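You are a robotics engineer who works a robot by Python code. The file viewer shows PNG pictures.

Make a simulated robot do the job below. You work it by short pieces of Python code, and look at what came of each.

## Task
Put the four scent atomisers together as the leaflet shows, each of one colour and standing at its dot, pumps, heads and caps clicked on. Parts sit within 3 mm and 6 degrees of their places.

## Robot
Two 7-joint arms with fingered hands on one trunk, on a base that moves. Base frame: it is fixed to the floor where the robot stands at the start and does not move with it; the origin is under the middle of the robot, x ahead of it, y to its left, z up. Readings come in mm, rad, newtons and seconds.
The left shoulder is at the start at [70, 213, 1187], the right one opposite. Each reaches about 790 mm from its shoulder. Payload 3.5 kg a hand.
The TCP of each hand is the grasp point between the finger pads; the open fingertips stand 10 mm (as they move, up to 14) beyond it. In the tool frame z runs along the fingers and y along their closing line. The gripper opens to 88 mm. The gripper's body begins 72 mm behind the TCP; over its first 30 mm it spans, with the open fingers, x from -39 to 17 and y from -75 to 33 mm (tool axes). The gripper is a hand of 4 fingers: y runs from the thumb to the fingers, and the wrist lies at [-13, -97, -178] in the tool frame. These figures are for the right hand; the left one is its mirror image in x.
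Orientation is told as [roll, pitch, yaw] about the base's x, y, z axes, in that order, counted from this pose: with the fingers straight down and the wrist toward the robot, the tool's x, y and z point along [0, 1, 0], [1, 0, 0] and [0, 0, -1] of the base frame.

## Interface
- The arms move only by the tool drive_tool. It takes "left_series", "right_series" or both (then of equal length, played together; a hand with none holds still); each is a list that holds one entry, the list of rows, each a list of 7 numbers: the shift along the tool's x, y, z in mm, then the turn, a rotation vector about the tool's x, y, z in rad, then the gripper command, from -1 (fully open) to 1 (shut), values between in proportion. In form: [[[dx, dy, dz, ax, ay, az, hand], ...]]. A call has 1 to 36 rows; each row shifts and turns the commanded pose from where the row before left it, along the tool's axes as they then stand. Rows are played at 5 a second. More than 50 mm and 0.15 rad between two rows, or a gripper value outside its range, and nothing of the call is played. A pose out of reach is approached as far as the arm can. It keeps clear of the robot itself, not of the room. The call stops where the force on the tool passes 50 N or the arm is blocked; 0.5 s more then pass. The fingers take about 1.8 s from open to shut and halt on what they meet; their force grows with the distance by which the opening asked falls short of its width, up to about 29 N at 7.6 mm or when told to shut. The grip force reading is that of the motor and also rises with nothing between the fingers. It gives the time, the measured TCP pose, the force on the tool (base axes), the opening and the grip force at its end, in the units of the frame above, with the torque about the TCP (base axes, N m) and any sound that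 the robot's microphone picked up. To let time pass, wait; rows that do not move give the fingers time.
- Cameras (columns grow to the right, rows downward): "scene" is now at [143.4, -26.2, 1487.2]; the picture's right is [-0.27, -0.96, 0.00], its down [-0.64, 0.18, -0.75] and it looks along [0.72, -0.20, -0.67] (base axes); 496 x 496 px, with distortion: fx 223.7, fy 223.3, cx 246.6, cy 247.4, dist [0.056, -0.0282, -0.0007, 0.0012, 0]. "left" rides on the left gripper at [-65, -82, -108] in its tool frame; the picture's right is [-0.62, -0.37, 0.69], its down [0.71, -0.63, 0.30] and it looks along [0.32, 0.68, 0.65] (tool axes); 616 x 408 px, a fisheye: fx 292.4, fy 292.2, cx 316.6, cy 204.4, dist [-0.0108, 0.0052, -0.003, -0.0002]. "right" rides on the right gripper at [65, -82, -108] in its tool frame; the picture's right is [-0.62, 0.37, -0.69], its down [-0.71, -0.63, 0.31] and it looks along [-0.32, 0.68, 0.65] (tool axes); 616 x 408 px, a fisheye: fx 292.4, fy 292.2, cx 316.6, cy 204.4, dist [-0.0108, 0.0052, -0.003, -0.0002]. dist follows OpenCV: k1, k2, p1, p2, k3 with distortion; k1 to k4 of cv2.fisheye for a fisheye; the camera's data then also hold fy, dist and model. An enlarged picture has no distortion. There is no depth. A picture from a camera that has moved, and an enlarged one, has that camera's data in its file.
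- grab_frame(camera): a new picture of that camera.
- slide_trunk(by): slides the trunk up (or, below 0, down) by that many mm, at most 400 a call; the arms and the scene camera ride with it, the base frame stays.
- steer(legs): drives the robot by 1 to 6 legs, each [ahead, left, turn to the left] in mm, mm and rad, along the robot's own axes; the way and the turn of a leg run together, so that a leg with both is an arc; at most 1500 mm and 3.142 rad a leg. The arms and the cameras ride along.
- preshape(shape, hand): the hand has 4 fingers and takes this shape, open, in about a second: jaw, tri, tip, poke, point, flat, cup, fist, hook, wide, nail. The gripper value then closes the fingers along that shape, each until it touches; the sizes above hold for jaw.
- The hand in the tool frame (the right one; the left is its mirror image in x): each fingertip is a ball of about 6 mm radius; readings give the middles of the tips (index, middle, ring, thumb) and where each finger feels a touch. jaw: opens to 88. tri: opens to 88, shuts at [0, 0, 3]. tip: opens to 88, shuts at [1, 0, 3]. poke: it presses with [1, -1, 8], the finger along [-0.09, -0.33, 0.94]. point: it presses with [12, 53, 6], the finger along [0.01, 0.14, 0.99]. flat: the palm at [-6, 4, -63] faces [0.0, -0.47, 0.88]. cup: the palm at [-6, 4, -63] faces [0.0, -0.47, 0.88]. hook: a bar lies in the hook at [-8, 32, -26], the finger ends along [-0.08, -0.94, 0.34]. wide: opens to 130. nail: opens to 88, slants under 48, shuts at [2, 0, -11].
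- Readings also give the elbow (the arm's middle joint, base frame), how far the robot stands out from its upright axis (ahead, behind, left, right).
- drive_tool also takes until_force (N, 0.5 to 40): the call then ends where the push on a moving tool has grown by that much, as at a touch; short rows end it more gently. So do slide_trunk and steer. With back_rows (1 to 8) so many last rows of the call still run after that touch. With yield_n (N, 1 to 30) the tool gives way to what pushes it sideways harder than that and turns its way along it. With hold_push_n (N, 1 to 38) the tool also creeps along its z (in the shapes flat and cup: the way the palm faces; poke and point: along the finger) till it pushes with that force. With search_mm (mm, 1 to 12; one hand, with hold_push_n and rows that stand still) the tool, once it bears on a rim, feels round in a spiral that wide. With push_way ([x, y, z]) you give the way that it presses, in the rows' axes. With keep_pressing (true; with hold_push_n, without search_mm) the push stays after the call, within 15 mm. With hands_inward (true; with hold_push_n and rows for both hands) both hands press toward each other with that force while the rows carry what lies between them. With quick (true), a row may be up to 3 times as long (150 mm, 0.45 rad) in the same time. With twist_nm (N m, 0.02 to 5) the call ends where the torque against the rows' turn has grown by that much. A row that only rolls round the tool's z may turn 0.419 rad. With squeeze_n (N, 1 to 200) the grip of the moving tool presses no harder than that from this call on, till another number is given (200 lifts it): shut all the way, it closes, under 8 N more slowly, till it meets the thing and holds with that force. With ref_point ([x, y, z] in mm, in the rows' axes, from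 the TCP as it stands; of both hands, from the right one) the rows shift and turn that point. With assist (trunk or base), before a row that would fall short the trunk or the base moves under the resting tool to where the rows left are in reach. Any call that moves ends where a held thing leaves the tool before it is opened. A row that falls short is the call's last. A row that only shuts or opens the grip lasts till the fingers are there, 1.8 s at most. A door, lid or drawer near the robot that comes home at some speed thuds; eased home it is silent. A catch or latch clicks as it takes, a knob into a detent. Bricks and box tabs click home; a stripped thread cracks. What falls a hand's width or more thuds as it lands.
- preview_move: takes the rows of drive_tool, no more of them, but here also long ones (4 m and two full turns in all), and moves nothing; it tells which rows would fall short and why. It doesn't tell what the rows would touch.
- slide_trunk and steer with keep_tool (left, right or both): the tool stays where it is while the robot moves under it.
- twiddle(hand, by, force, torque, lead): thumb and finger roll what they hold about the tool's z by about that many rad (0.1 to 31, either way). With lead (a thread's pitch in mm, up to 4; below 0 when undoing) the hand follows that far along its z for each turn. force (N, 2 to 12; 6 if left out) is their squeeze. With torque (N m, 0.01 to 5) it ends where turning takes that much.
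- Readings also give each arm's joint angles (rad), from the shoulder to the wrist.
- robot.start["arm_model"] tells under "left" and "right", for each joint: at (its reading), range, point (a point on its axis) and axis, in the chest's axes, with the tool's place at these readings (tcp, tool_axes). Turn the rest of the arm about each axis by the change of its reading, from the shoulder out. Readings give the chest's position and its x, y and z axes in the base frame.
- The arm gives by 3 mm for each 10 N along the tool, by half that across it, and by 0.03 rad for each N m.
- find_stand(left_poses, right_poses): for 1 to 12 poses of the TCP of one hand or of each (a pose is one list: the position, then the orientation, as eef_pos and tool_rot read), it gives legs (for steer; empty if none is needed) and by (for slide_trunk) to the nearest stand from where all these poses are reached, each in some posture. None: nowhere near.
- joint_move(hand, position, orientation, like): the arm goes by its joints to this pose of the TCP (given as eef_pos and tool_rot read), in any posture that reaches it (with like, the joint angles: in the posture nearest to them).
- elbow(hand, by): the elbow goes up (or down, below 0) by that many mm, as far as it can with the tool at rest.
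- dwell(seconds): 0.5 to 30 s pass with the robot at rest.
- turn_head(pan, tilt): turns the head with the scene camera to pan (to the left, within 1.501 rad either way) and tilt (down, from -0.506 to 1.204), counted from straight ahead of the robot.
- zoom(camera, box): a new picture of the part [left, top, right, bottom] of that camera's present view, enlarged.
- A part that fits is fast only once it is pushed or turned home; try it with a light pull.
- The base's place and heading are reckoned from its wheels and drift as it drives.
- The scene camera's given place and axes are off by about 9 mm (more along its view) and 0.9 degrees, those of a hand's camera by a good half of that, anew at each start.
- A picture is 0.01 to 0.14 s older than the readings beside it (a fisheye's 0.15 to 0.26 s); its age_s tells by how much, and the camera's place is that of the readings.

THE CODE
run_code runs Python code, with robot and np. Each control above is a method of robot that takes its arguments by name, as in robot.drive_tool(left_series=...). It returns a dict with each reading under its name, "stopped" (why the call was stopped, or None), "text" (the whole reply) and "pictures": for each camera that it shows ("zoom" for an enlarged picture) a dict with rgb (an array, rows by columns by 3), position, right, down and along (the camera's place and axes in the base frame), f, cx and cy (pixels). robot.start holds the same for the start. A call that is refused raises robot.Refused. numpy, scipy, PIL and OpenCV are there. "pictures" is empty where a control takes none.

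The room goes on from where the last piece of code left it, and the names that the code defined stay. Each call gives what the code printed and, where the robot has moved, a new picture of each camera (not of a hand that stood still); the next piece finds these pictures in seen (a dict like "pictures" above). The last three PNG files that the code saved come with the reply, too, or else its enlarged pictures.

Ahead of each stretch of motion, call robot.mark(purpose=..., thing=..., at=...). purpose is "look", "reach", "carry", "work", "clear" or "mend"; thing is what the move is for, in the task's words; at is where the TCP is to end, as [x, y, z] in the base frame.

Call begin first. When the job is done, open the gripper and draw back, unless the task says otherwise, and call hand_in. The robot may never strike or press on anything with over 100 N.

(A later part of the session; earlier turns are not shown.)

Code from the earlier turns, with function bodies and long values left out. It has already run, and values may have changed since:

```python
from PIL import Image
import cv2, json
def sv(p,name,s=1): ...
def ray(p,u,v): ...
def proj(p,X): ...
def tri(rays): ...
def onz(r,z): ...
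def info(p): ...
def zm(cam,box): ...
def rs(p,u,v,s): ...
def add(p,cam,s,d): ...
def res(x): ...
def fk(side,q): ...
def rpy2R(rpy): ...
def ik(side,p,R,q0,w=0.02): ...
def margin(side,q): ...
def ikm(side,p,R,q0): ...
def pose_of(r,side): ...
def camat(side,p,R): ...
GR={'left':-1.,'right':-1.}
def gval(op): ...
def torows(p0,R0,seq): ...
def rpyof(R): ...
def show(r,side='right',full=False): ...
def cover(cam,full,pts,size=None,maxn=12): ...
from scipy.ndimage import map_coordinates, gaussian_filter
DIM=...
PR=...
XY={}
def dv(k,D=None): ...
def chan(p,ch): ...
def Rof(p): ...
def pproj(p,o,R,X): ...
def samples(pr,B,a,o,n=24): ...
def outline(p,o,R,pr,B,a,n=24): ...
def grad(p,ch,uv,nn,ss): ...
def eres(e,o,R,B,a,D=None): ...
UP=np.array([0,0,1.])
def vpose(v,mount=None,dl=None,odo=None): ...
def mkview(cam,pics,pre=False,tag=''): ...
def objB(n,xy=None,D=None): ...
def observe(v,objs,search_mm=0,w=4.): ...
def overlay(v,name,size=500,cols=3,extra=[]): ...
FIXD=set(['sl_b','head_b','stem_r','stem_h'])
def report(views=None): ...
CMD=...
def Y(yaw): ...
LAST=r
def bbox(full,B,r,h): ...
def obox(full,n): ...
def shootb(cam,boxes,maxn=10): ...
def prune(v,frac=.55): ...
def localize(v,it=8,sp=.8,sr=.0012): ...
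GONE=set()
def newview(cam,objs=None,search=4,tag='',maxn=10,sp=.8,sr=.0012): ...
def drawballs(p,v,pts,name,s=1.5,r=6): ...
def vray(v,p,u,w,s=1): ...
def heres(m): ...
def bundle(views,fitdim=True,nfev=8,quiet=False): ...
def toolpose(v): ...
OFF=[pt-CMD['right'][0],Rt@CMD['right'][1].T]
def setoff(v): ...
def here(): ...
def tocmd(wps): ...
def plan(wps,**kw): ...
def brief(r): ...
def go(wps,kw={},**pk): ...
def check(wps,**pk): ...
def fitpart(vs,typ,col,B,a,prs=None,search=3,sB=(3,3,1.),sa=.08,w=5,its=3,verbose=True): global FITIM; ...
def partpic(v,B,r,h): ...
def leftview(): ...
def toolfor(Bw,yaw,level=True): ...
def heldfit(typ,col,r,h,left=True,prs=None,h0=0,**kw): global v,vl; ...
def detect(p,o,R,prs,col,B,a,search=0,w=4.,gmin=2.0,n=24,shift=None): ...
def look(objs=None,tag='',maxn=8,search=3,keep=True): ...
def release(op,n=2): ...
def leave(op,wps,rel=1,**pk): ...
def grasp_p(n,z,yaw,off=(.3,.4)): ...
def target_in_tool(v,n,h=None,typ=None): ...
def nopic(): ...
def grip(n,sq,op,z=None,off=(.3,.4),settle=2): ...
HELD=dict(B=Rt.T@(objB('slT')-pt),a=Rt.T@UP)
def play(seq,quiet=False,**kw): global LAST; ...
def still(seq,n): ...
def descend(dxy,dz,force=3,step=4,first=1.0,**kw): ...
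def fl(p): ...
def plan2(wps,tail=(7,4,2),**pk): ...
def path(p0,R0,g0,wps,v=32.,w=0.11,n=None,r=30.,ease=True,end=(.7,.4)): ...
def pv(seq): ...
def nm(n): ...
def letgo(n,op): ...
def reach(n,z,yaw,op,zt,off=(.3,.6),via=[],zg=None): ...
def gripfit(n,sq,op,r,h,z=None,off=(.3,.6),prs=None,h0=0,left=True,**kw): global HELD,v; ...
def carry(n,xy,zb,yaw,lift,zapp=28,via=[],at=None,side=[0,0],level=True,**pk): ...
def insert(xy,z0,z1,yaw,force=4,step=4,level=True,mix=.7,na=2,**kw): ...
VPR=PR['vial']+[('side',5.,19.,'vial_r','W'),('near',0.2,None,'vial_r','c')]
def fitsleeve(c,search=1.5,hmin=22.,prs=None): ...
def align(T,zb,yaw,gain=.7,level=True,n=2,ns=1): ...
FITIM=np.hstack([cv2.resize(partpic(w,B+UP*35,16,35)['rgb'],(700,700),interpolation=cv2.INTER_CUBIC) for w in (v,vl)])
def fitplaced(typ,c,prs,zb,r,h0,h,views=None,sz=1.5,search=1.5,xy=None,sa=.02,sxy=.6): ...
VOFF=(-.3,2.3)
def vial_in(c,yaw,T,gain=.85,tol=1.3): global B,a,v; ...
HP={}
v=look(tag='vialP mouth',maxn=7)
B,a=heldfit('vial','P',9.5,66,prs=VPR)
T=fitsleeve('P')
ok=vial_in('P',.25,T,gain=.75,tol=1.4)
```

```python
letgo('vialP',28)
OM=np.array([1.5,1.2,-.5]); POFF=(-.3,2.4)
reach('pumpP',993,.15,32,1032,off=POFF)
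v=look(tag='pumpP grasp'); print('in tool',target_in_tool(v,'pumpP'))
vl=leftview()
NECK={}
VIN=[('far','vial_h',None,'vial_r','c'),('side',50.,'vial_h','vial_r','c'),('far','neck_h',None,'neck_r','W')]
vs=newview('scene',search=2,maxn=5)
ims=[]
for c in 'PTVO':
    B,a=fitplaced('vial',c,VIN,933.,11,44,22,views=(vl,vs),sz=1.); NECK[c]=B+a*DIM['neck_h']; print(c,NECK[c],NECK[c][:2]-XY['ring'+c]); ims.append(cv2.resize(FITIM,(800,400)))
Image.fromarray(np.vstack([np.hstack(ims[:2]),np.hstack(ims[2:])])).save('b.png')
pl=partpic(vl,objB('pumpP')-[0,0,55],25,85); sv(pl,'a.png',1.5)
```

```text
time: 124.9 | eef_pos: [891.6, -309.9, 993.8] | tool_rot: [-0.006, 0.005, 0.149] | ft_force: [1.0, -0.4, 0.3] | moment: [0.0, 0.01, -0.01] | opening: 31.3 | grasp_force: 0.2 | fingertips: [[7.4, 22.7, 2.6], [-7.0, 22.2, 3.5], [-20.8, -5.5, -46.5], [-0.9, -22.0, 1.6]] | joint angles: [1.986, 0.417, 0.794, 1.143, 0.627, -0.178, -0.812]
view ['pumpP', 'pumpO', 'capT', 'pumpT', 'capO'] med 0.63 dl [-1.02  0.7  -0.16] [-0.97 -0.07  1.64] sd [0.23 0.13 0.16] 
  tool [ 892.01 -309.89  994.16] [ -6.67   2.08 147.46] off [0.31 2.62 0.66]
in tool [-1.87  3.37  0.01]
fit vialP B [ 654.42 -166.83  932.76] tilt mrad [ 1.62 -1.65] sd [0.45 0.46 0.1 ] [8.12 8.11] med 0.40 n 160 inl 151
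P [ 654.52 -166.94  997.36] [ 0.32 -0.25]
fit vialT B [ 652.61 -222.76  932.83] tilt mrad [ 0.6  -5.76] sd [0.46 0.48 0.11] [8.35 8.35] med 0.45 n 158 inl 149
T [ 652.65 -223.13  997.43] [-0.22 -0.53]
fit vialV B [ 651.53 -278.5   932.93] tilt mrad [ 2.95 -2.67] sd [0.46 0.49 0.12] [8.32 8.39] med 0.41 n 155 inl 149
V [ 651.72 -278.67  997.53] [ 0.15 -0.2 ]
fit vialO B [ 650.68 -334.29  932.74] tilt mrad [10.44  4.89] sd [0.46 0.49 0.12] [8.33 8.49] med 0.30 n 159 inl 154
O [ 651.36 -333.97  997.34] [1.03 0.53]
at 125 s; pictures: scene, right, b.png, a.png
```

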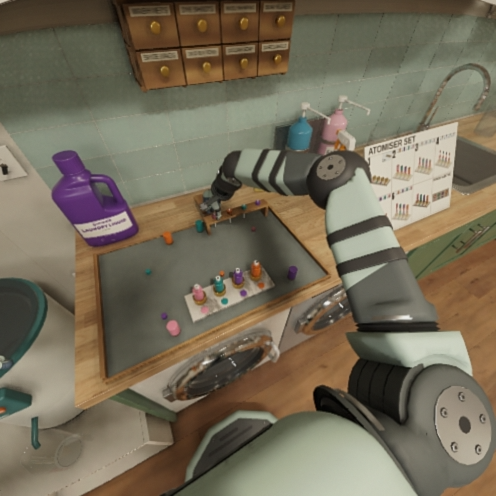

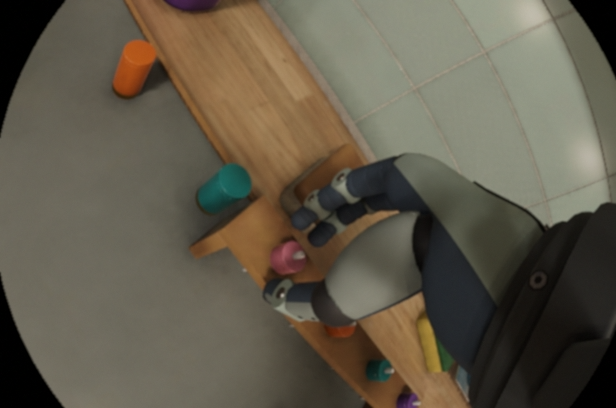

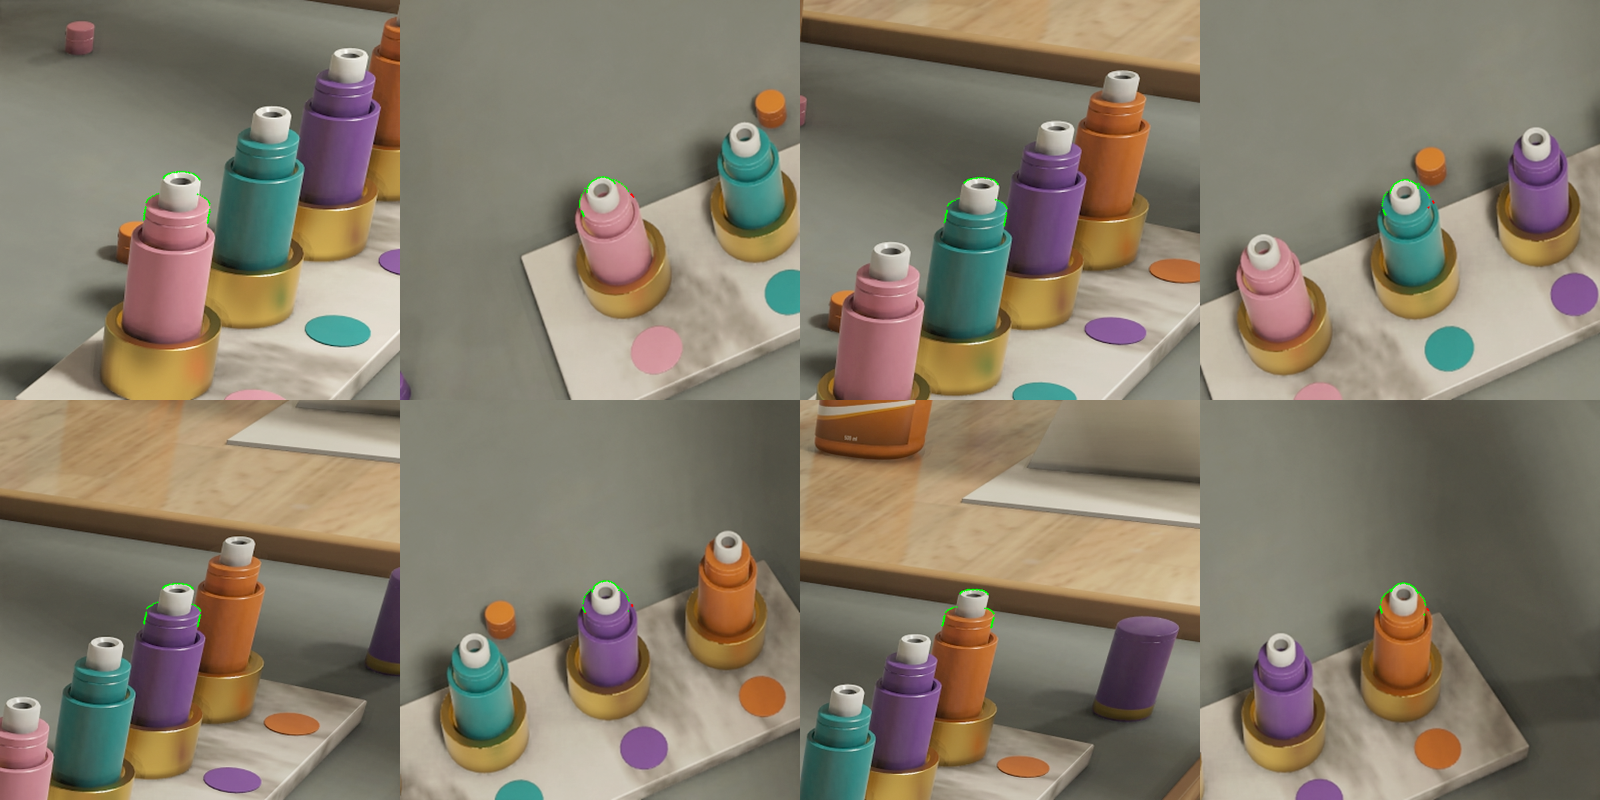

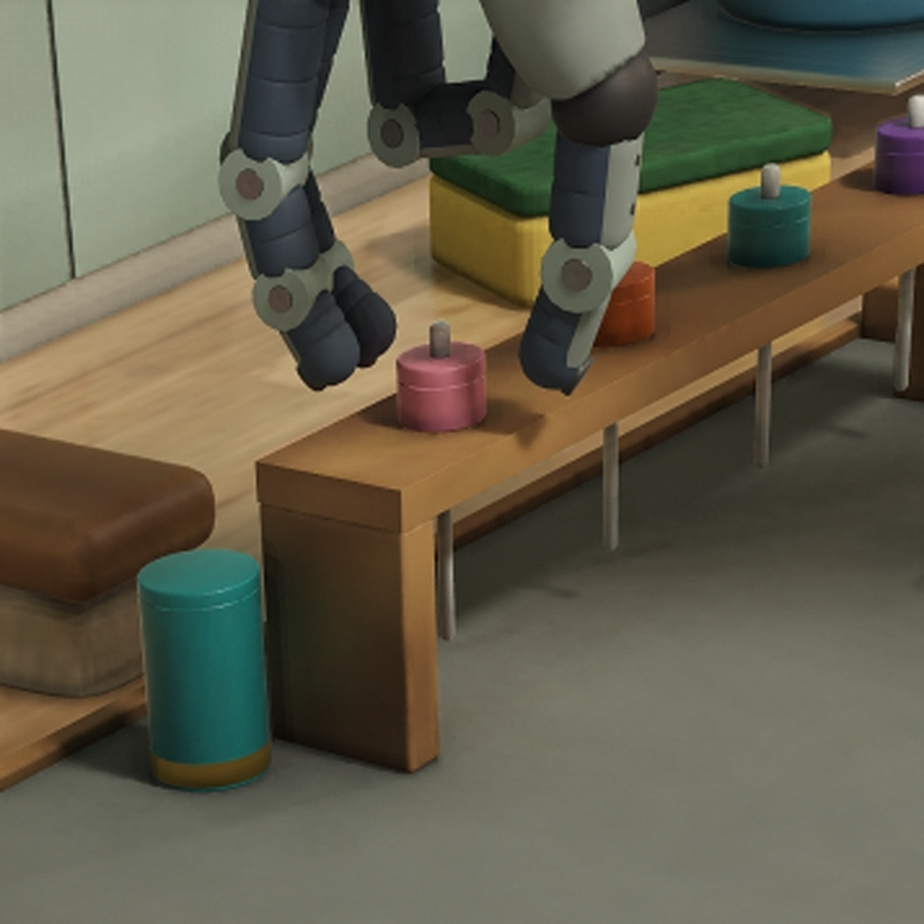

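```python
def onaxis(r,B,a=UP):
    o,d=r; A=np.array([d,-a]).T; t=np.linalg.lstsq(A,B-o,rcond=None)[0]; return t[1],np.linalg.norm(o+t[0]*d-B-t[1]*a)
print('tube',onaxis(vray(vl,pl,447,640,1.5),objB('pumpP')),onaxis(vray(vl,pl,611,549,1.5),objB('pumpO')),onaxis(vray(vl,pl,762,467,1.5),objB('pumpT')))
print('stem',onaxis(vray(vl,pl,440,323,1.5),objB('pumpP')),onaxis(vray(vl,pl,770,165,1.5),objB('pumpT')))
def grip(n,sq,op,z=None,off=(.3,.4),settle=2,nrow=1):
    p0,R0=here(); g=np.r_[XY[n],p0[2] if z is None else z]-R0@[off[0],off[1],0]
    seq=plan([(g,R0,op)],n=nrow); seq+=[(seq[-1][0],seq[-1][1],1.)]*(1+settle)
    r=play(seq,squeeze_n=sq); GONE.add(n); return r
OFF[0]=.7*OFF[0]+.3*np.array([1,1.5,-1.])
PPR=PR['pump']+[('side',12.,16.,'stem_r','W')]
B,a=gripfit('pumpP',10,25,9,20,z=988.8,off=POFF,prs=PR['pump'],nrow=2)
```

```text
tube (np.float64(-44.670433754219175), np.float64(0.010832166504168147)) (np.float64(-44.372139146212454), np.float64(0.2940774493836811)) (np.float64(-44.526740564156654), np.float64(0.28812346971505276))
stem (np.float64(17.438040044695853), np.float64(0.10450138595076909)) (np.float64(17.629039785994863), np.float64(0.16044376610868274))
time: 127.2 | eef_pos: [892.4, -310.7, 990.3] | tool_rot: [-0.006, 0.005, 0.149] | ft_force: [-0.3, 0.3, -0.4] | mean force: [0.11, 0.21, 0.24] | moment: [-0.02, -0.02, -0.01] | opening: 12.2 | grasp_force: 8.1 | fingertips: [[6.8, 10.1, 2.4], [-6.8, 10.6, 2.9], [-20.6, -5.9, -50.0], [-0.2, -12.7, 2.3]] | touch: [[4.9, 6.9, 2.6], [-4.9, 7.4, 3.0], -, [-0.1, -8.0, 1.2]] | joint angles: [1.976, 0.414, 0.792, 1.133, 0.618, -0.178, -0.813]
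view ['pumpO', 'capT', 'pumpT', 'capO'] med 0.49 dl [-0.82  1.25 -0.28] [-0.28 -1.17  0.97] sd [0.25 0.16 0.18] 
  tool [ 893.16 -310.27  988.81] [ -6.59   2.48 147.14] off [0.49 3.31 0.17]
fit pumpP B [ 895.   -310.75  976.39] tilt mrad [ 9.68 26.13] sd [0.19 0.11 0.16] [23.14 15.49] med 0.80 n 123 inl 112
in tool [-0.67  1.78 12.42] [17.84 10.93]
at 127 s; pictures: scene, right, a.png
```

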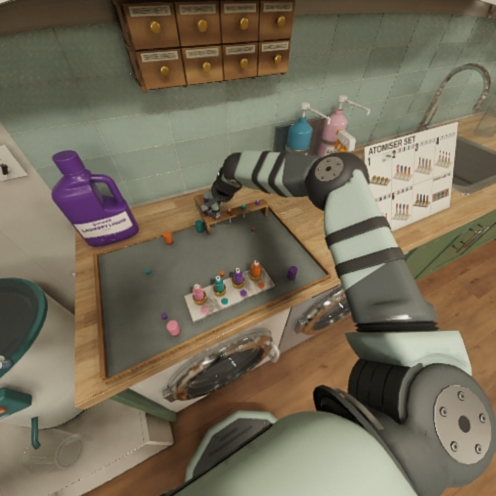

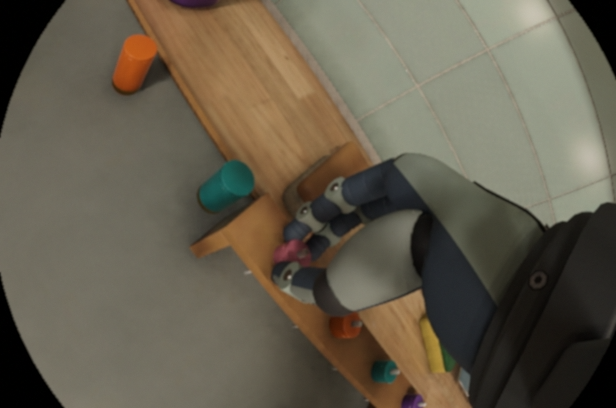

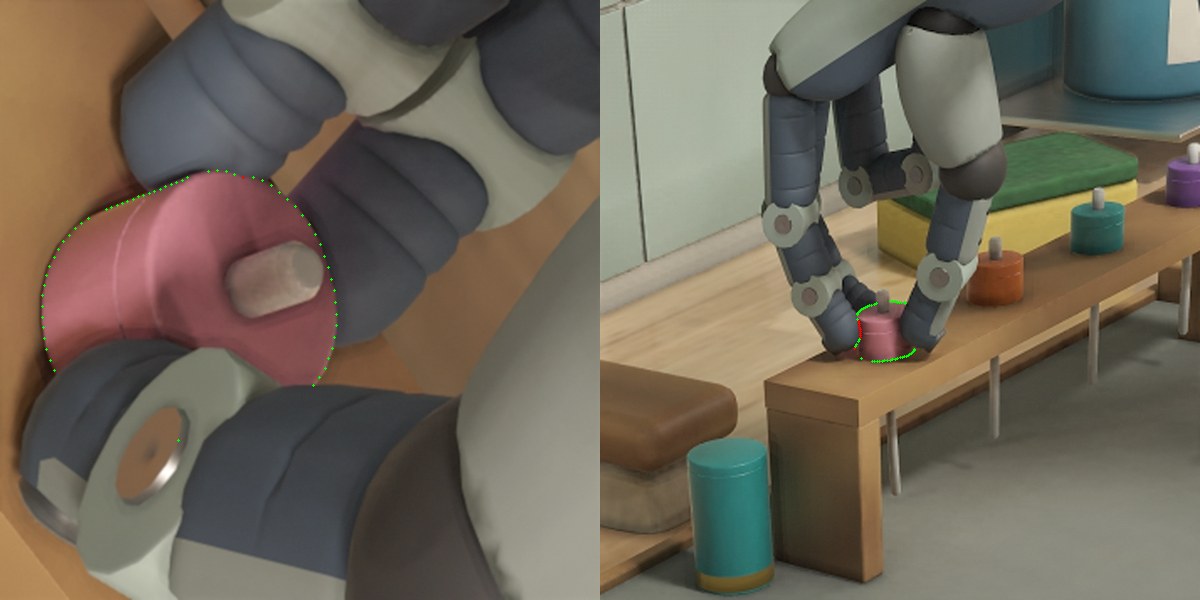

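```python
TUBE=44.5; DIM['tube_r']=1.35; FIXD.add('tube_r')
def carry_pump(c,yaw,om):
    n='pump'+c; q,Q=CMD['right']; g=GR['right']; seq=[]
    for dz in (4,8,12,14,16): q=q+UP*dz; seq.append((q,Q,g))
    OFF[0]=np.array(om,float); p1,R1=toolfor([*NECK[c][:2],NECK[c][2]+TUBE+5],yaw)
    robot.mark(purpose='carry',thing=nm(n),at=fl(p1-[0,0,57]))
    save=CMD['right']; CMD['right']=(q,Q); p0=here()[0]
    s2=plan2([([p0[0],p0[1],p1[2]+20],None,None),(p1+[0,0,18],R1,None),(p1,None,None)],tail=(5,3,1.5),r=22)
    CMD['right']=save
    return play(pv(still(seq+s2,1)))
pt,Rt=toolpose(v); HELD['a']=Rt.T@UP
carry_pump('P',.25,[.2,1.8,-.5])
v=look(tag='pumpP mouth',maxn=7); vl=leftview()
pt,Rt=toolpose(v); B=pt+Rt@HELD['B']
PP=[(w,partpic(w,B-UP*62,9,80)) for w in (v,vl)]
Image.fromarray(np.hstack([cv2.resize(p['rgb'],(800,800),interpolation=cv2.INTER_CUBIC) for _,p in PP])).save('a.png')
```

```text
time: 132.1 | eef_pos: [651.9, -167.6, 1061.1] | tool_rot: [-0.003, 0.01, 0.252] | ft_force: [0.4, 0.5, -0.2] | moment: [-0.02, 0.01, -0.03] | opening: 12.3 | grasp_force: 8.8 | fingertips: [[6.8, 10.1, 2.4], [-8.1, 11.6, 3.5], [-20.8, -3.1, -55.3], [-0.3, -12.0, 1.6]] | touch: [[4.8, 9.0, 3.3], [-4.9, 8.3, 2.9], -, [-0.3, -7.0, 2.3]] | joint angles: [2.398, 0.456, 1.084, 2.225, 0.997, 0.106, -0.082]
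view ['dotP', 'capP', 'ringP', 'dotT', 'headV', 'ringT', 'dotV', 'ringV', 'headO', 'headT', 'capO'] med 0.37 dl [ 0.02 -0.06  0.02] [-1.77  1.43  0.2 ] sd [0.1  0.19 0.12] 
  tool [ 652.69 -166.76 1059.59] [ -1.23   8.19 249.6 ] off [ 0.25  1.69 -0.19]
at 132 s; pictures: scene, right, a.png
```

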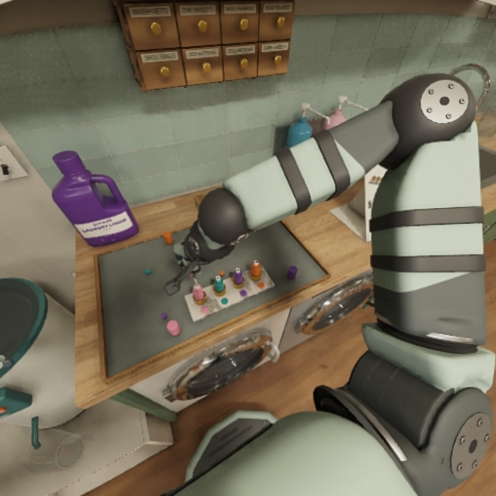

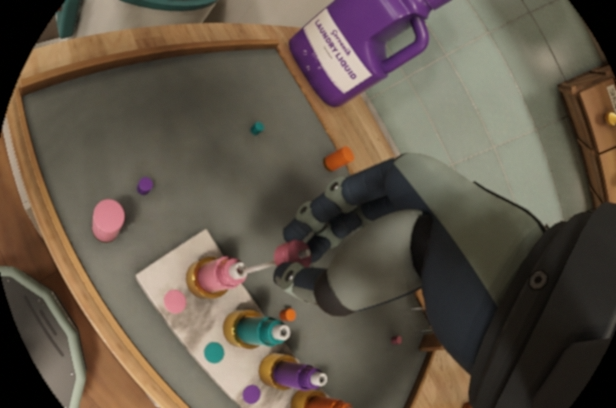

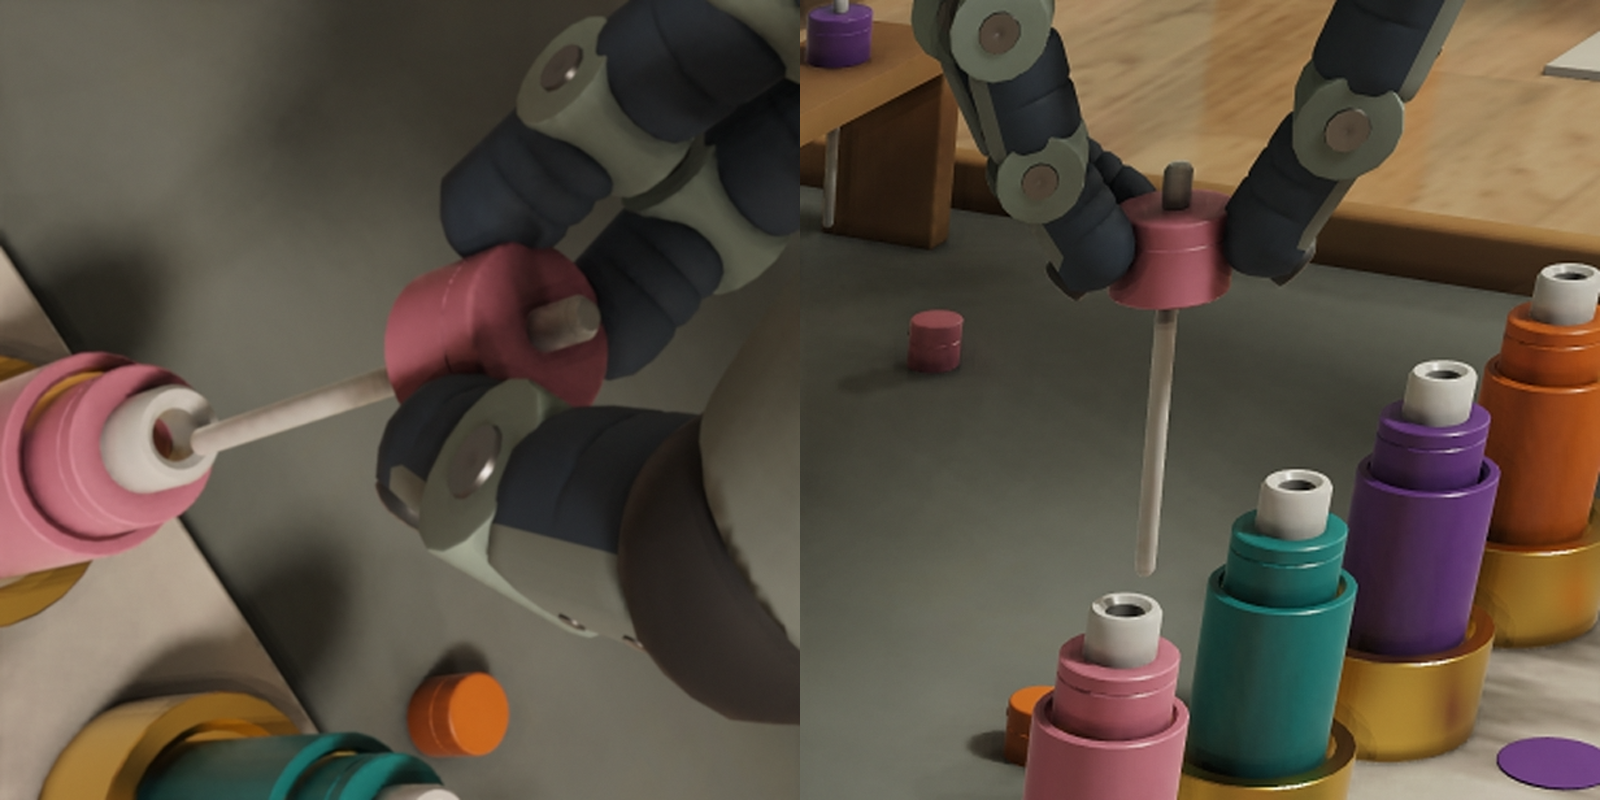

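```python
PPR=PR['pump']+[('side',-42.,-10.,'tube_r','W')]
def pumpfit(c,hmin=-42.):
    global vl,FITIM
    vl=leftview(); pt,Rt=toolpose(v); B=pt+Rt@HELD['B']; a=Rt@HELD['a']
    PP=[(w,partpic(w,B+UP*(hmin-8),9,26-hmin)) for w in (v,vl)]
    B,_=fitpart(PP,'pump',c,B,a,prs=PR['pump'],search=2,sB=(2,2,1),sa=.04,verbose=False)
    g=np.arange(-.14,.141,.007); best=None; hs=np.linspace(hmin,max(hmin/3,-14),14); SC=np.zeros((len(g),len(g)))
    for w,p in PP:
        o,R=vpose(w); I=chan(p,'W'); s=np.cross(B-o,UP); s/=np.linalg.norm(s)
        A=np.array([[a[0]+x,a[1]+y,1] for x in g for y in g]); X=(B[None,None]+hs[None,:,None]*A[:,None,:]).reshape(-1,3)
        f=lambda X:(lambda uv:map_coordinates(I,[uv[:,1],uv[:,0]],order=1,mode='nearest'))(pproj(p,o,R,X)[0])
        sc=np.clip(f(X+s*.8)-f(X+s*2),-20,40)+np.clip(f(X-s*.8)-f(X-s*2),-20,40); SC+=sc.reshape(len(g),len(g),-1).sum(2)
    i,j=np.unravel_index(SC.argmax(),SC.shape); a=np.array([a[0]+g[i],a[1]+g[j],1]); a/=np.linalg.norm(a)
    B,a=fitpart(PP,'pump',c,B,a,prs=PR['pump']+[('side',hmin,-10.,'tube_r','W')],search=0,sB=(1,1,1),sa=.04,w=3)
    HELD['B']=Rt.T@(B-pt); HELD['a']=Rt.T@a; tip=B-a*TUBE; print('in tool',HELD['B'],HELD['a'][:2]*1000,'tip',tip); Image.fromarray(FITIM).save('a.png'); return B,a,tip
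def neckfit(c):
    im=FITIM.copy(); B,a=fitplaced('vial',c,VIN,932.8,11,46,20,sz=.2); NECK[c]=B+a*DIM['neck_h']; Image.fromarray(np.vstack([im,FITIM])).save('a.png'); return NECK[c]
B,a,tip=pumpfit('P'); N=neckfit('P'); print('neck',N,'tip to neck',N-tip)
```

```text
fit pumpP B [ 654.73 -167.3  1047.17] tilt mrad [37.93 17.5 ] sd [0.09 0.06 0.1 ] [5.95 3.87] med 0.70 n 179 inl 161
in tool [-1.01  1.94 12.41] [ 6.36 32.89] tip [ 653.04 -168.08 1002.71]
fit vialP B [ 654.5  -166.35  932.94] tilt mrad [-0.51 -7.07] sd [0.41 0.41 0.09] [7.18 7.12] med 0.58 n 147 inl 140
neck [ 654.47 -166.81  997.54] tip to neck [ 1.42  1.27 -5.17]
at 132 s; pictures: a.png
```

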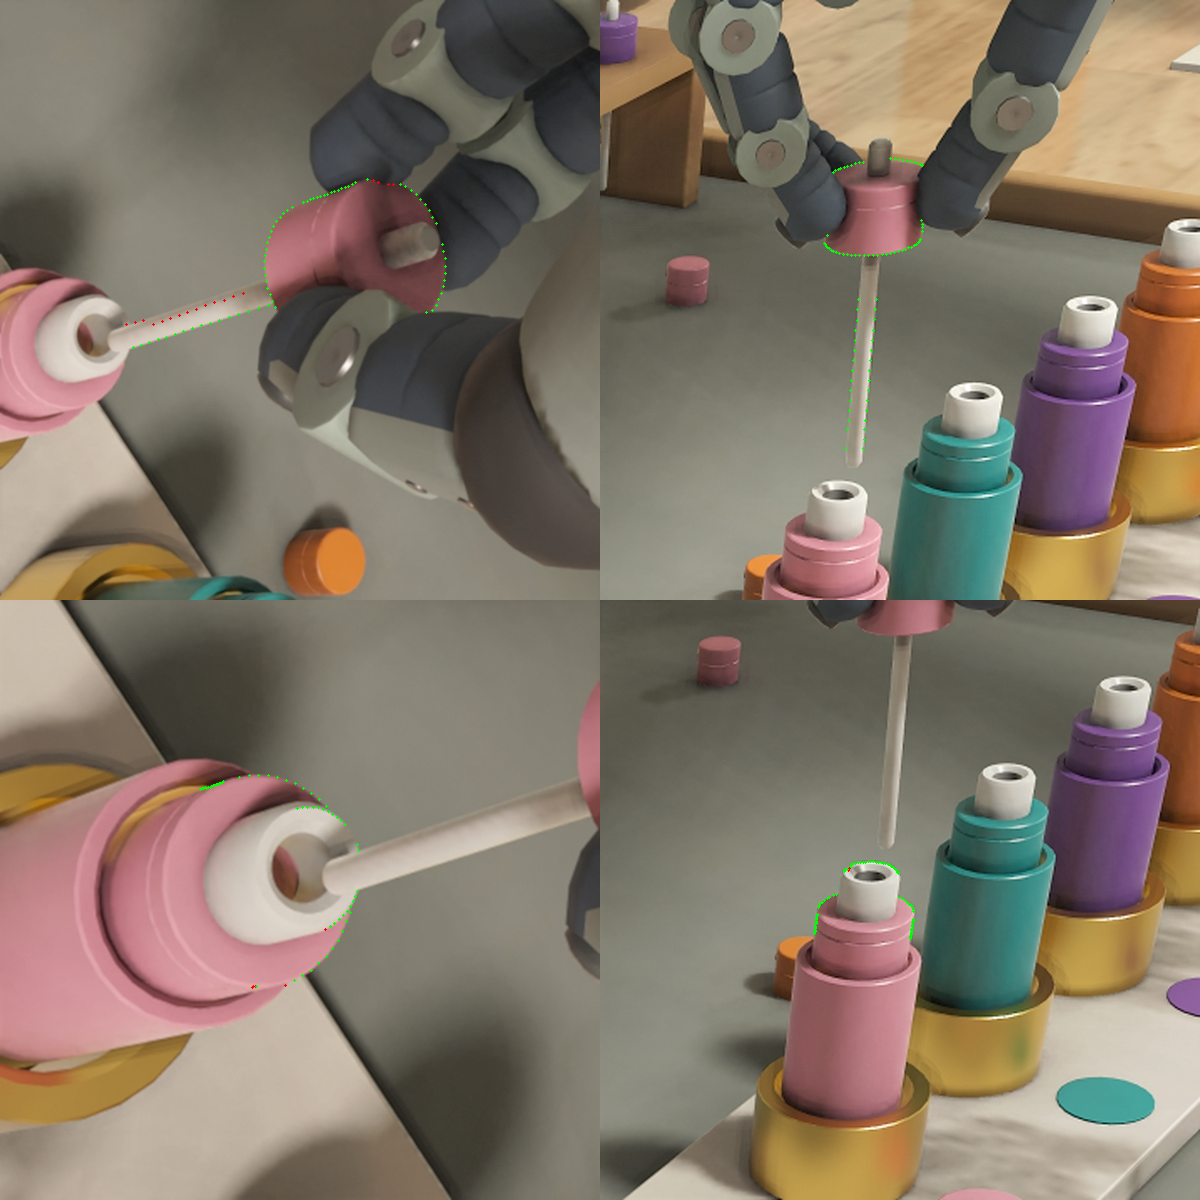

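```python
DIM['tube_r']=1.42
def pump_in(c,yaw,gain=.8,tol=1.2):
    global v,B,a,tip
    N=NECK[c]
    for k in range(3):
        e=N-tip
        if np.hypot(*e[:2])<tol and np.hypot(*a[:2])<.03: break
        align(N,N[2]+TUBE+3,yaw,gain=gain if k==0 else .6)
        v=look(tag='pump mouth2',maxn=6,keep=False); B,a,tip=pumpfit(c); print('tip to neck',N-tip,'collar to neck',(N-B)[:2])
    else: return False
    e=N-(tip+B)/2
    r=descend(e[:2]*.5+[-.3,0],B[2]-990+3,force=4,step=5,first=1)
    v=look(tag='pump in',maxn=6); pt,Rt=toolpose(v); b=pt+Rt@HELD['B']; print('collar by hand',b); return b
def collarfit(c,sz=1.5):
    global vl
    vl=leftview(); pt,Rt=toolpose(v); B=pt+Rt@HELD['B']; a=Rt@HELD['a']
    PP=[(w,partpic(w,B-UP*14,11,34)) for w in (v,vl)]
    B,a=fitpart(PP,'pump',c,B,a,prs=[PR['pump'][0],PR['pump'][2],('far','stem_h',None,1.3,'W'),('side',13.,16.5,'stem_r','W')],search=1.5,sB=(1,1,sz),sa=.04); Image.fromarray(FITIM).save('a.png'); return B,a
b=pump_in('P',.25)
if b is not False: B,a=collarfit('P')
```

```text
time: 133.1 | eef_pos: [650.3, -166.7, 1057.6] | tool_rot: [0.005, -0.035, 0.249] | ft_force: [-0.3, -1.2, -0.5] | moment: [-0.05, -0.02, 0.0] | opening: 11.7 | grasp_force: 9.8 | fingertips: [[7.8, 9.6, 2.6], [-7.6, 10.3, 3.3], [-20.8, -3.1, -55.3], [0.4, -11.4, 1.9]] | touch: [[4.9, 7.7, 2.5], [-4.6, 8.0, 3.0], -, [0.3, -7.5, 2.0]] | joint angles: [2.398, 0.463, 1.079, 2.271, 0.991, 0.175, -0.049]
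view ['dotP', 'capP', 'ringP', 'dotT', 'headV', 'ringT', 'dotV', 'ringV', 'headO', 'headT'] med 0.34 dl [ 0.12  0.24 -0.68] [ 1.98 -4.89  0.93] sd [0.16 0.2  0.14] 
  tool [ 651.09 -165.64 1057.43] [  8.82 -39.44 249.5 ] off [-0.67  2.63 -0.14]
fit pumpP B [ 653.6  -165.26 1045.  ] tilt mrad [ 18.38 -21.92] sd [0.09 0.06 0.09] [5.44 4.01] med 0.65 n 171 inl 159
in tool [-0.37  2.04 12.52] [-16.98  51.8 ] tip [ 652.78 -164.29 1000.52]
tip to neck [ 1.69 -2.52 -2.98] collar to neck [ 0.87 -1.54]
time: 133.9 | eef_pos: [652.5, -167.5, 1059.8] | tool_rot: [-0.016, -0.048, 0.251] | ft_force: [-0.1, 1.1, 0.4] | moment: [-0.03, 0.0, -0.03] | opening: 11.7 | grasp_force: 10.3 | fingertips: [[7.8, 9.6, 2.6], [-7.6, 10.3, 3.3], [-20.8, -3.1, -55.3], [0.4, -11.4, 1.9]] | touch: [[4.4, 8.4, 3.1], [-5.6, 8.5, 2.8], -, [-0.4, -7.2, 2.7]] | joint angles: [2.405, 0.447, 1.077, 2.274, 1.004, 0.185, -0.044]
view ['dotP', 'capP', 'ringP', 'dotT', 'headV', 'ringT', 'dotV', 'ringV', 'headO', 'headT'] med 0.35 dl [-0.54  1.3  -0.88] [-1.74  3.38  1.57] sd [0.15 0.2  0.14] 
  tool [ 651.32 -166.94 1057.91] [-14.87 -43.42 250.94] off [-0.73  1.98  0.34]
fit pumpP B [ 653.96 -166.82 1045.46] tilt mrad [10.16 -1.22] sd [0.09 0.06 0.09] [5.42 3.89] med 0.64 n 168 inl 158
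in tool [-0.36  2.04 12.56] [-18.55  52.94] tip [ 653.5  -166.77 1000.96]
tip to neck [ 0.96 -0.04 -3.42] collar to neck [0.51 0.01]
time: 137.3 | eef_pos: [651.3, -168.0, 1003.9] | tool_rot: [-0.016, -0.047, 0.25] | ft_force: [0.2, -0.4, 0.6] | moment: [-0.06, -0.02, 0.03] | opening: 12.2 | grasp_force: 9.7 | fingertips: [[7.8, 9.6, 2.6], [-7.6, 10.3, 3.3], [-20.8, -3.1, -55.3], [0.4, -11.4, 1.9]] | touch: [[5.8, 8.7, 3.3], [-4.8, 7.1, 3.1], -, [-0.2, -6.4, 2.1]] | joint angles: [2.278, 0.393, 0.993, 2.292, 0.953, 0.377, -0.019] | heard: snap | stopped in row 13 (right hand): the force on the tool changed by as much as was asked; the commanded pose now lies on the row's line, as far along as the tool got
view ['dotP', 'capP', 'ringP', 'dotT', 'headV', 'ringT', 'ringV'] med 0.43 dl [-0.47 -0.32 -0.24] [ 0.68 -1.57  0.35] sd [0.25 0.22 0.15] 
  tool [ 651.35 -167.46 1002.19] [-15.79 -47.75 250.62] off [-0.77  1.47 -1.71]
collar by hand [ 654.04 -167.35  989.75]
fit pumpP B [ 654.12 -167.56  990.16] tilt mrad [ 63.77 -16.25] sd [0.16 0.12 0.11] [9.88 8.57] med 0.57 n 161 inl 123
at 137 s; pictures: scene, right, a.png
```

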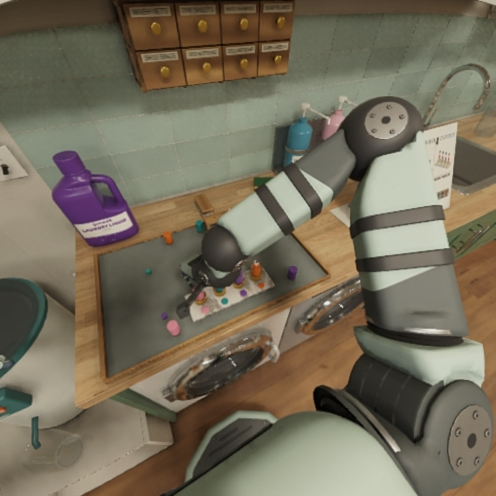

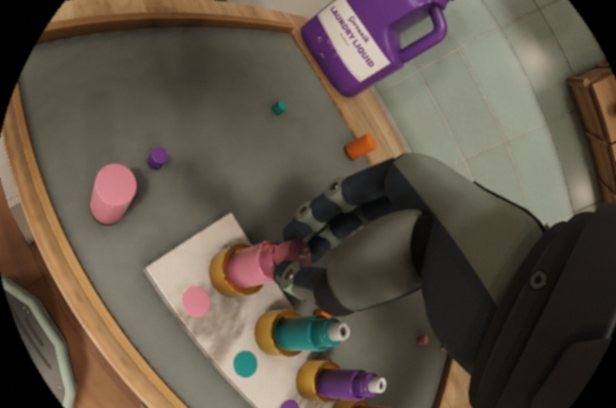

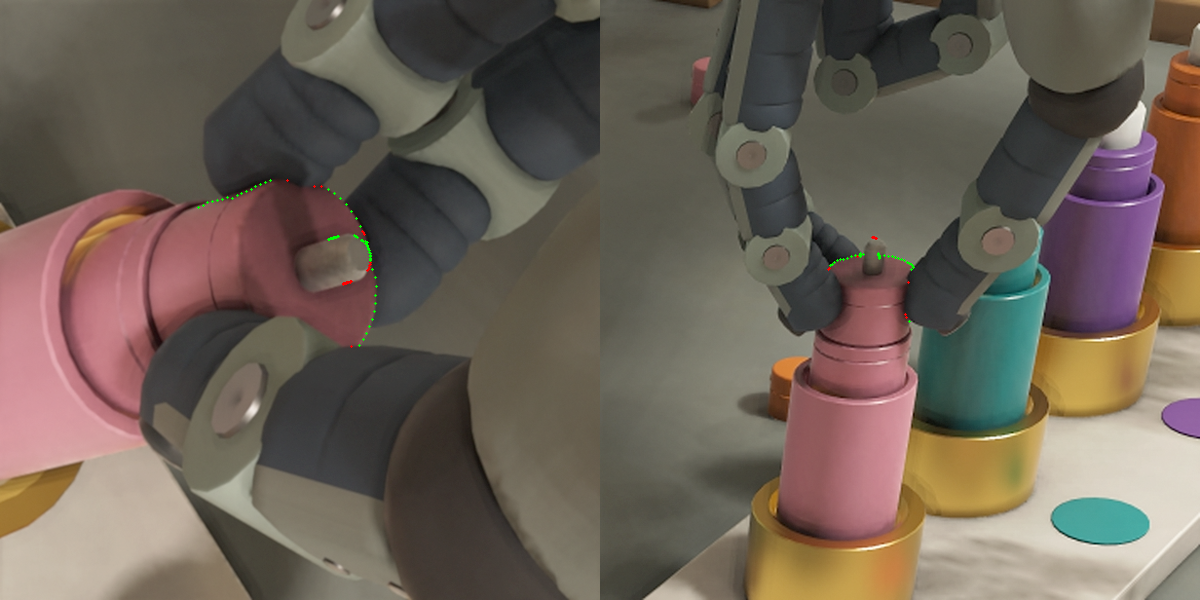

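```python
def sidepic(c,z0=972,h=50,views=None,name='b.png'):
    B=np.r_[XY['ring'+c],z0]; w=leftview(); p=partpic(w,B,10,h); return w,p
w0,p0_=sidepic('P')
robot.mark(purpose='work',thing='pink pump',at=fl(here()[0]))
q,Q=CMD['right']; r=play([(q+UP*2,Q,1.),(q+UP*4.5,Q,1.),(q+UP*4.5,Q,1.)])
w1,p1_=sidepic('P')
Image.fromarray(np.hstack([cv2.resize(p['rgb'],(750,750),interpolation=cv2.INTER_CUBIC) for p in (p0_,p1_)])).save('a.png')
```

```text
time: 138.0 | eef_pos: [650.6, -167.9, 1006.5] | tool_rot: [-0.016, -0.047, 0.25] | ft_force: [0.0, -0.3, 0.7] | moment: [0.0, 0.0, -0.01] | opening: 12.2 | grasp_force: 9.7 | fingertips: [[7.8, 9.6, 2.6], [-7.6, 10.3, 3.3], [-20.8, -3.1, -55.3], [0.4, -11.4, 1.9]] | touch: [[5.4, 7.8, 3.5], [-5.1, 8.6, 3.5], -, [0.3, -7.2, 1.5]] | joint angles: [2.288, 0.4, 0.997, 2.292, 0.955, 0.363, -0.023]
at 138 s; pictures: scene, right, a.png
```

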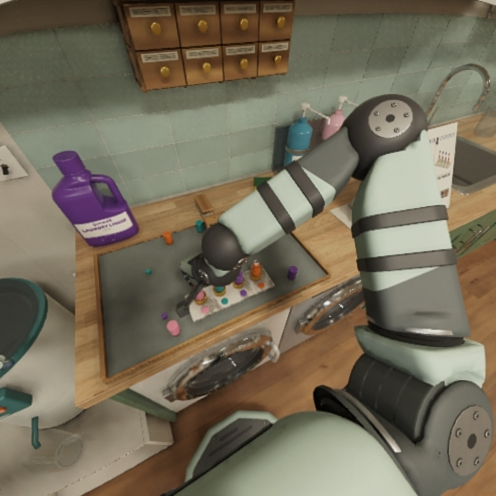

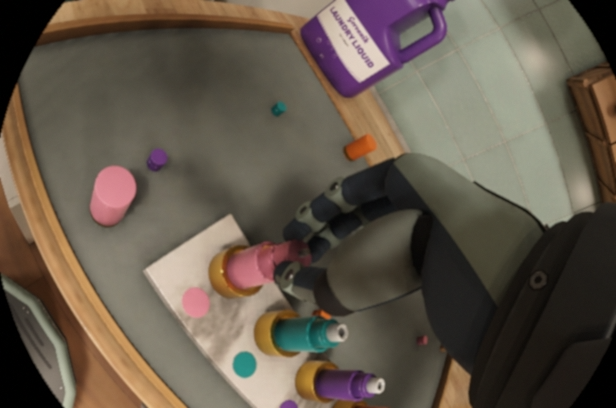

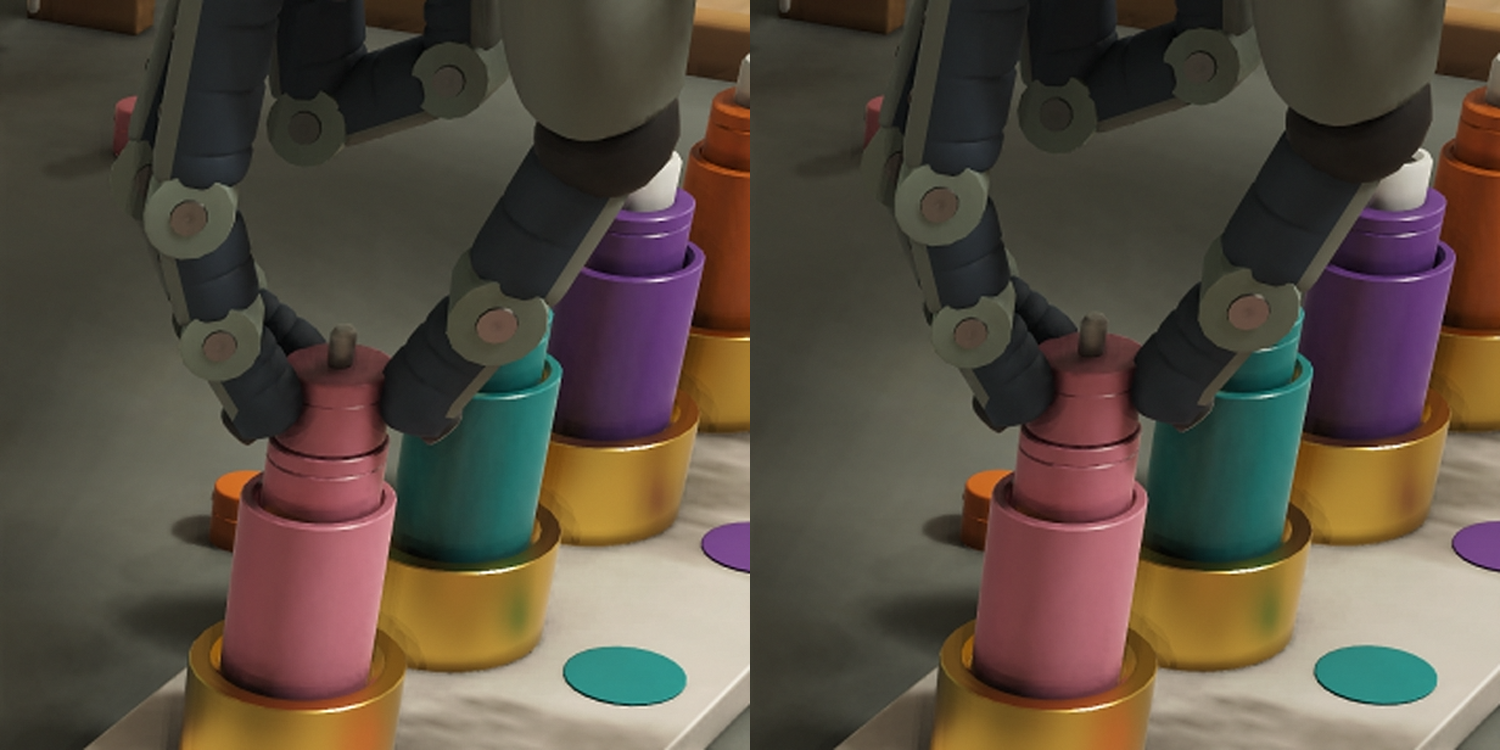

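```python
q,Q=CMD['right']; r=play([(q-UP*2.5,Q,1.),(q-UP*4.5,Q,1.)],until_force=3)
letgo('pumpP',27)
OM=np.array([.7,2.8,-.3])
reach('pumpO',992.5,.1,31,1040,off=POFF)
v=look(tag='pumpO grasp'); print('in tool',target_in_tool(v,'pumpO')); nopic()
```

```text
time: 138.6 | eef_pos: [652.1, -166.3, 1004.1] | tool_rot: [-0.017, -0.045, 0.251] | ft_force: [-0.8, -0.5, 1.8] | moment: [0.02, -0.01, -0.01] | opening: 12.2 | grasp_force: 9.6 | fingertips: [[7.8, 9.6, 2.6], [-7.6, 10.3, 3.3], [-20.8, -3.1, -55.3], [0.4, -11.4, 1.9]] | touch: [[5.2, 7.9, 3.3], [-4.8, 7.0, 3.2], -, [0.4, -6.7, 2.0]] | joint angles: [2.278, 0.393, 0.991, 2.288, 0.951, 0.374, -0.023]
time: 144.1 | eef_pos: [891.2, -364.4, 991.2] | tool_rot: [-0.001, -0.003, 0.098] | ft_force: [0.5, -0.4, 0.2] | moment: [0.03, 0.01, -0.01] | opening: 30.1 | grasp_force: 0.2 | fingertips: [[6.9, 22.2, 3.5], [-7.4, 22.4, 2.5], [-21.1, -5.6, -47.4], [-0.9, -22.7, 2.7]] | joint angles: [1.99, 0.506, 0.754, 1.124, 0.595, -0.202, -0.853]
view ['pumpO', 'pumpT', 'headP', 'capT', 'pumpV', 'capO'] med 0.49 dl [0.95 0.08 0.61] [ 0.69 -0.99  0.58] sd [0.16 0.12 0.1 ] 
  tool [ 892.13 -365.31  991.46] [-0.08 -2.24 97.47] off [ 0.86  3.62 -1.34]
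in tool [-1.09  2.16  0.  ]
at 144 s; pictures: scene, right, a.png
```

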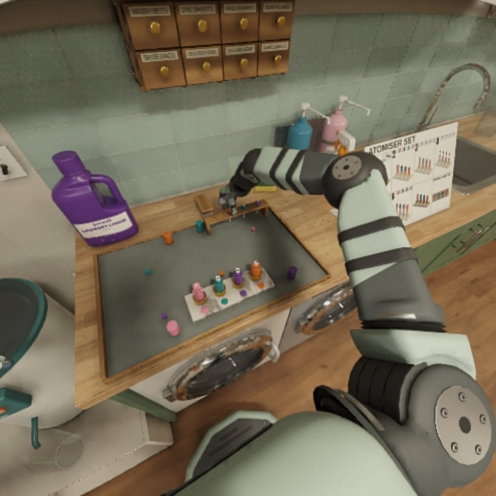

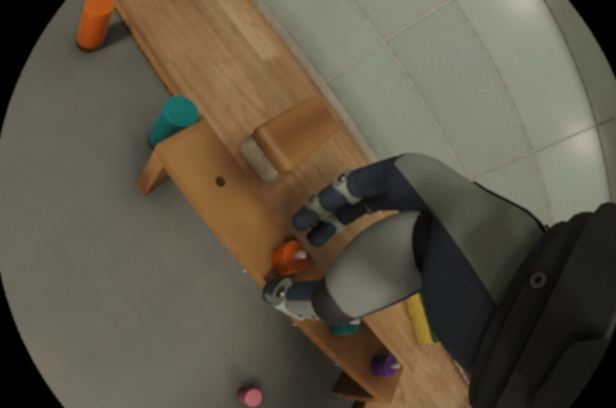

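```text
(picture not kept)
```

```python
def pick_pump(c,yaw,om):
    global v,B,a,tip,N
    B,a=gripfit('pump'+c,10,25,9,20,z=988.8,off=POFF,prs=PR['pump'],nrow=1,settle=3)
    assert np.abs(HELD['B']-[-.5,2,12.5]).max()<3 and LAST['right_opening']>7
    HELD['a']=np.array([0,.035,-1])/np.hypot(.035,1)
    carry_pump(c,yaw,om)
    v=look(tag='pump mouth',maxn=7)
    B,a,tip=pumpfit(c); N=neckfit(c); print('neck',N,'tip to neck',N-tip)
POFF=(-.4,2.2)
pick_pump('O',.2,[1.,1.7,0.])
```

```text
time: 146.1 | eef_pos: [891.6, -365.8, 989.5] | tool_rot: [-0.001, -0.002, 0.098] | ft_force: [-0.1, 0.0, -0.5] | mean force: [-0.05, -0.22, 0.1] | moment: [0.02, -0.01, 0.01] | opening: 8.8 | grasp_force: 7.1 | fingertips: [[8.0, 12.2, 3.9], [-8.2, 11.2, 4.6], [-20.9, -5.6, -52.0], [-0.3, -11.5, 3.3]] | touch: [[5.2, 9.1, 3.5], [-4.7, 8.4, 3.5], -, [0.6, -5.3, 3.1]] | joint angles: [1.984, 0.506, 0.754, 1.121, 0.59, -0.202, -0.853]
view ['pumpT', 'capT', 'pumpV', 'capO'] med 0.51 dl [-1.28  0.18  0.01] [ 0.17 -0.77 -0.92] sd [0.29 0.17 0.2 ] 
  tool [ 892.3  -365.39  988.83] [-0.29 -2.93 97.87] off [ 1.01  4.23 -1.31]
fit pumpO B [ 895.41 -365.43  976.28] tilt mrad [18.3  6.2] sd [0.21 0.12 0.2 ] [23.2  16.55] med 0.71 n 106 inl 93
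in tool [-0.34  3.06 12.55] [ 4.09 21.75]
time: 150.7 | eef_pos: [647.2, -334.0, 1056.6] | tool_rot: [-0.003, -0.035, 0.203] | ft_force: [0.3, 0.7, 0.2] | moment: [-0.03, 0.03, 0.02] | opening: 8.8 | grasp_force: 7.1 | fingertips: [[7.7, 12.1, 2.9], [-8.2, 11.2, 4.6], [-21.2, -4.3, -55.4], [-0.3, -11.5, 3.3]] | touch: [[4.8, 8.6, 3.0], [-5.0, 7.9, 3.1], -, [-0.2, -7.4, 3.5]] | joint angles: [2.628, 1.063, 0.771, 2.347, 0.993, 0.126, -0.581]
view ['dotV', 'dotO', 'dotT', 'ringV', 'ringO', 'ringT', 'dotP', 'ringP', 'capV', 'headO', 'capP', 'headV', 'headT'] med 0.39 dl [0.4  0.77 0.1 ] [-1.19  1.33  0.59] sd [0.21 0.15 0.1 ] 
  tool [ 646.81 -333.52 1056.53] [ -3.65 -33.82 203.23] off [-0.05  2.52 -2.75]
fit pumpO B [ 650.18 -333.34 1043.87] tilt mrad [ 5.96 10.23] sd [0.13 0.06 0.13] [6.66 4.09] med 0.68 n 149 inl 136
in tool [-0.46  2.9  12.77] [ 5.17 41.71] tip [ 649.92 -333.8   999.37]
fit vialO B [ 650.73 -334.04  932.81] tilt mrad [8.4 2.3] sd [0.42 0.4  0.09] [7.49 7.15] med 0.49 n 160 inl 155
neck [ 651.27 -333.89  997.41] tip to neck [ 1.36 -0.09 -1.96]
at 151 s; pictures: scene, right, a.png
```

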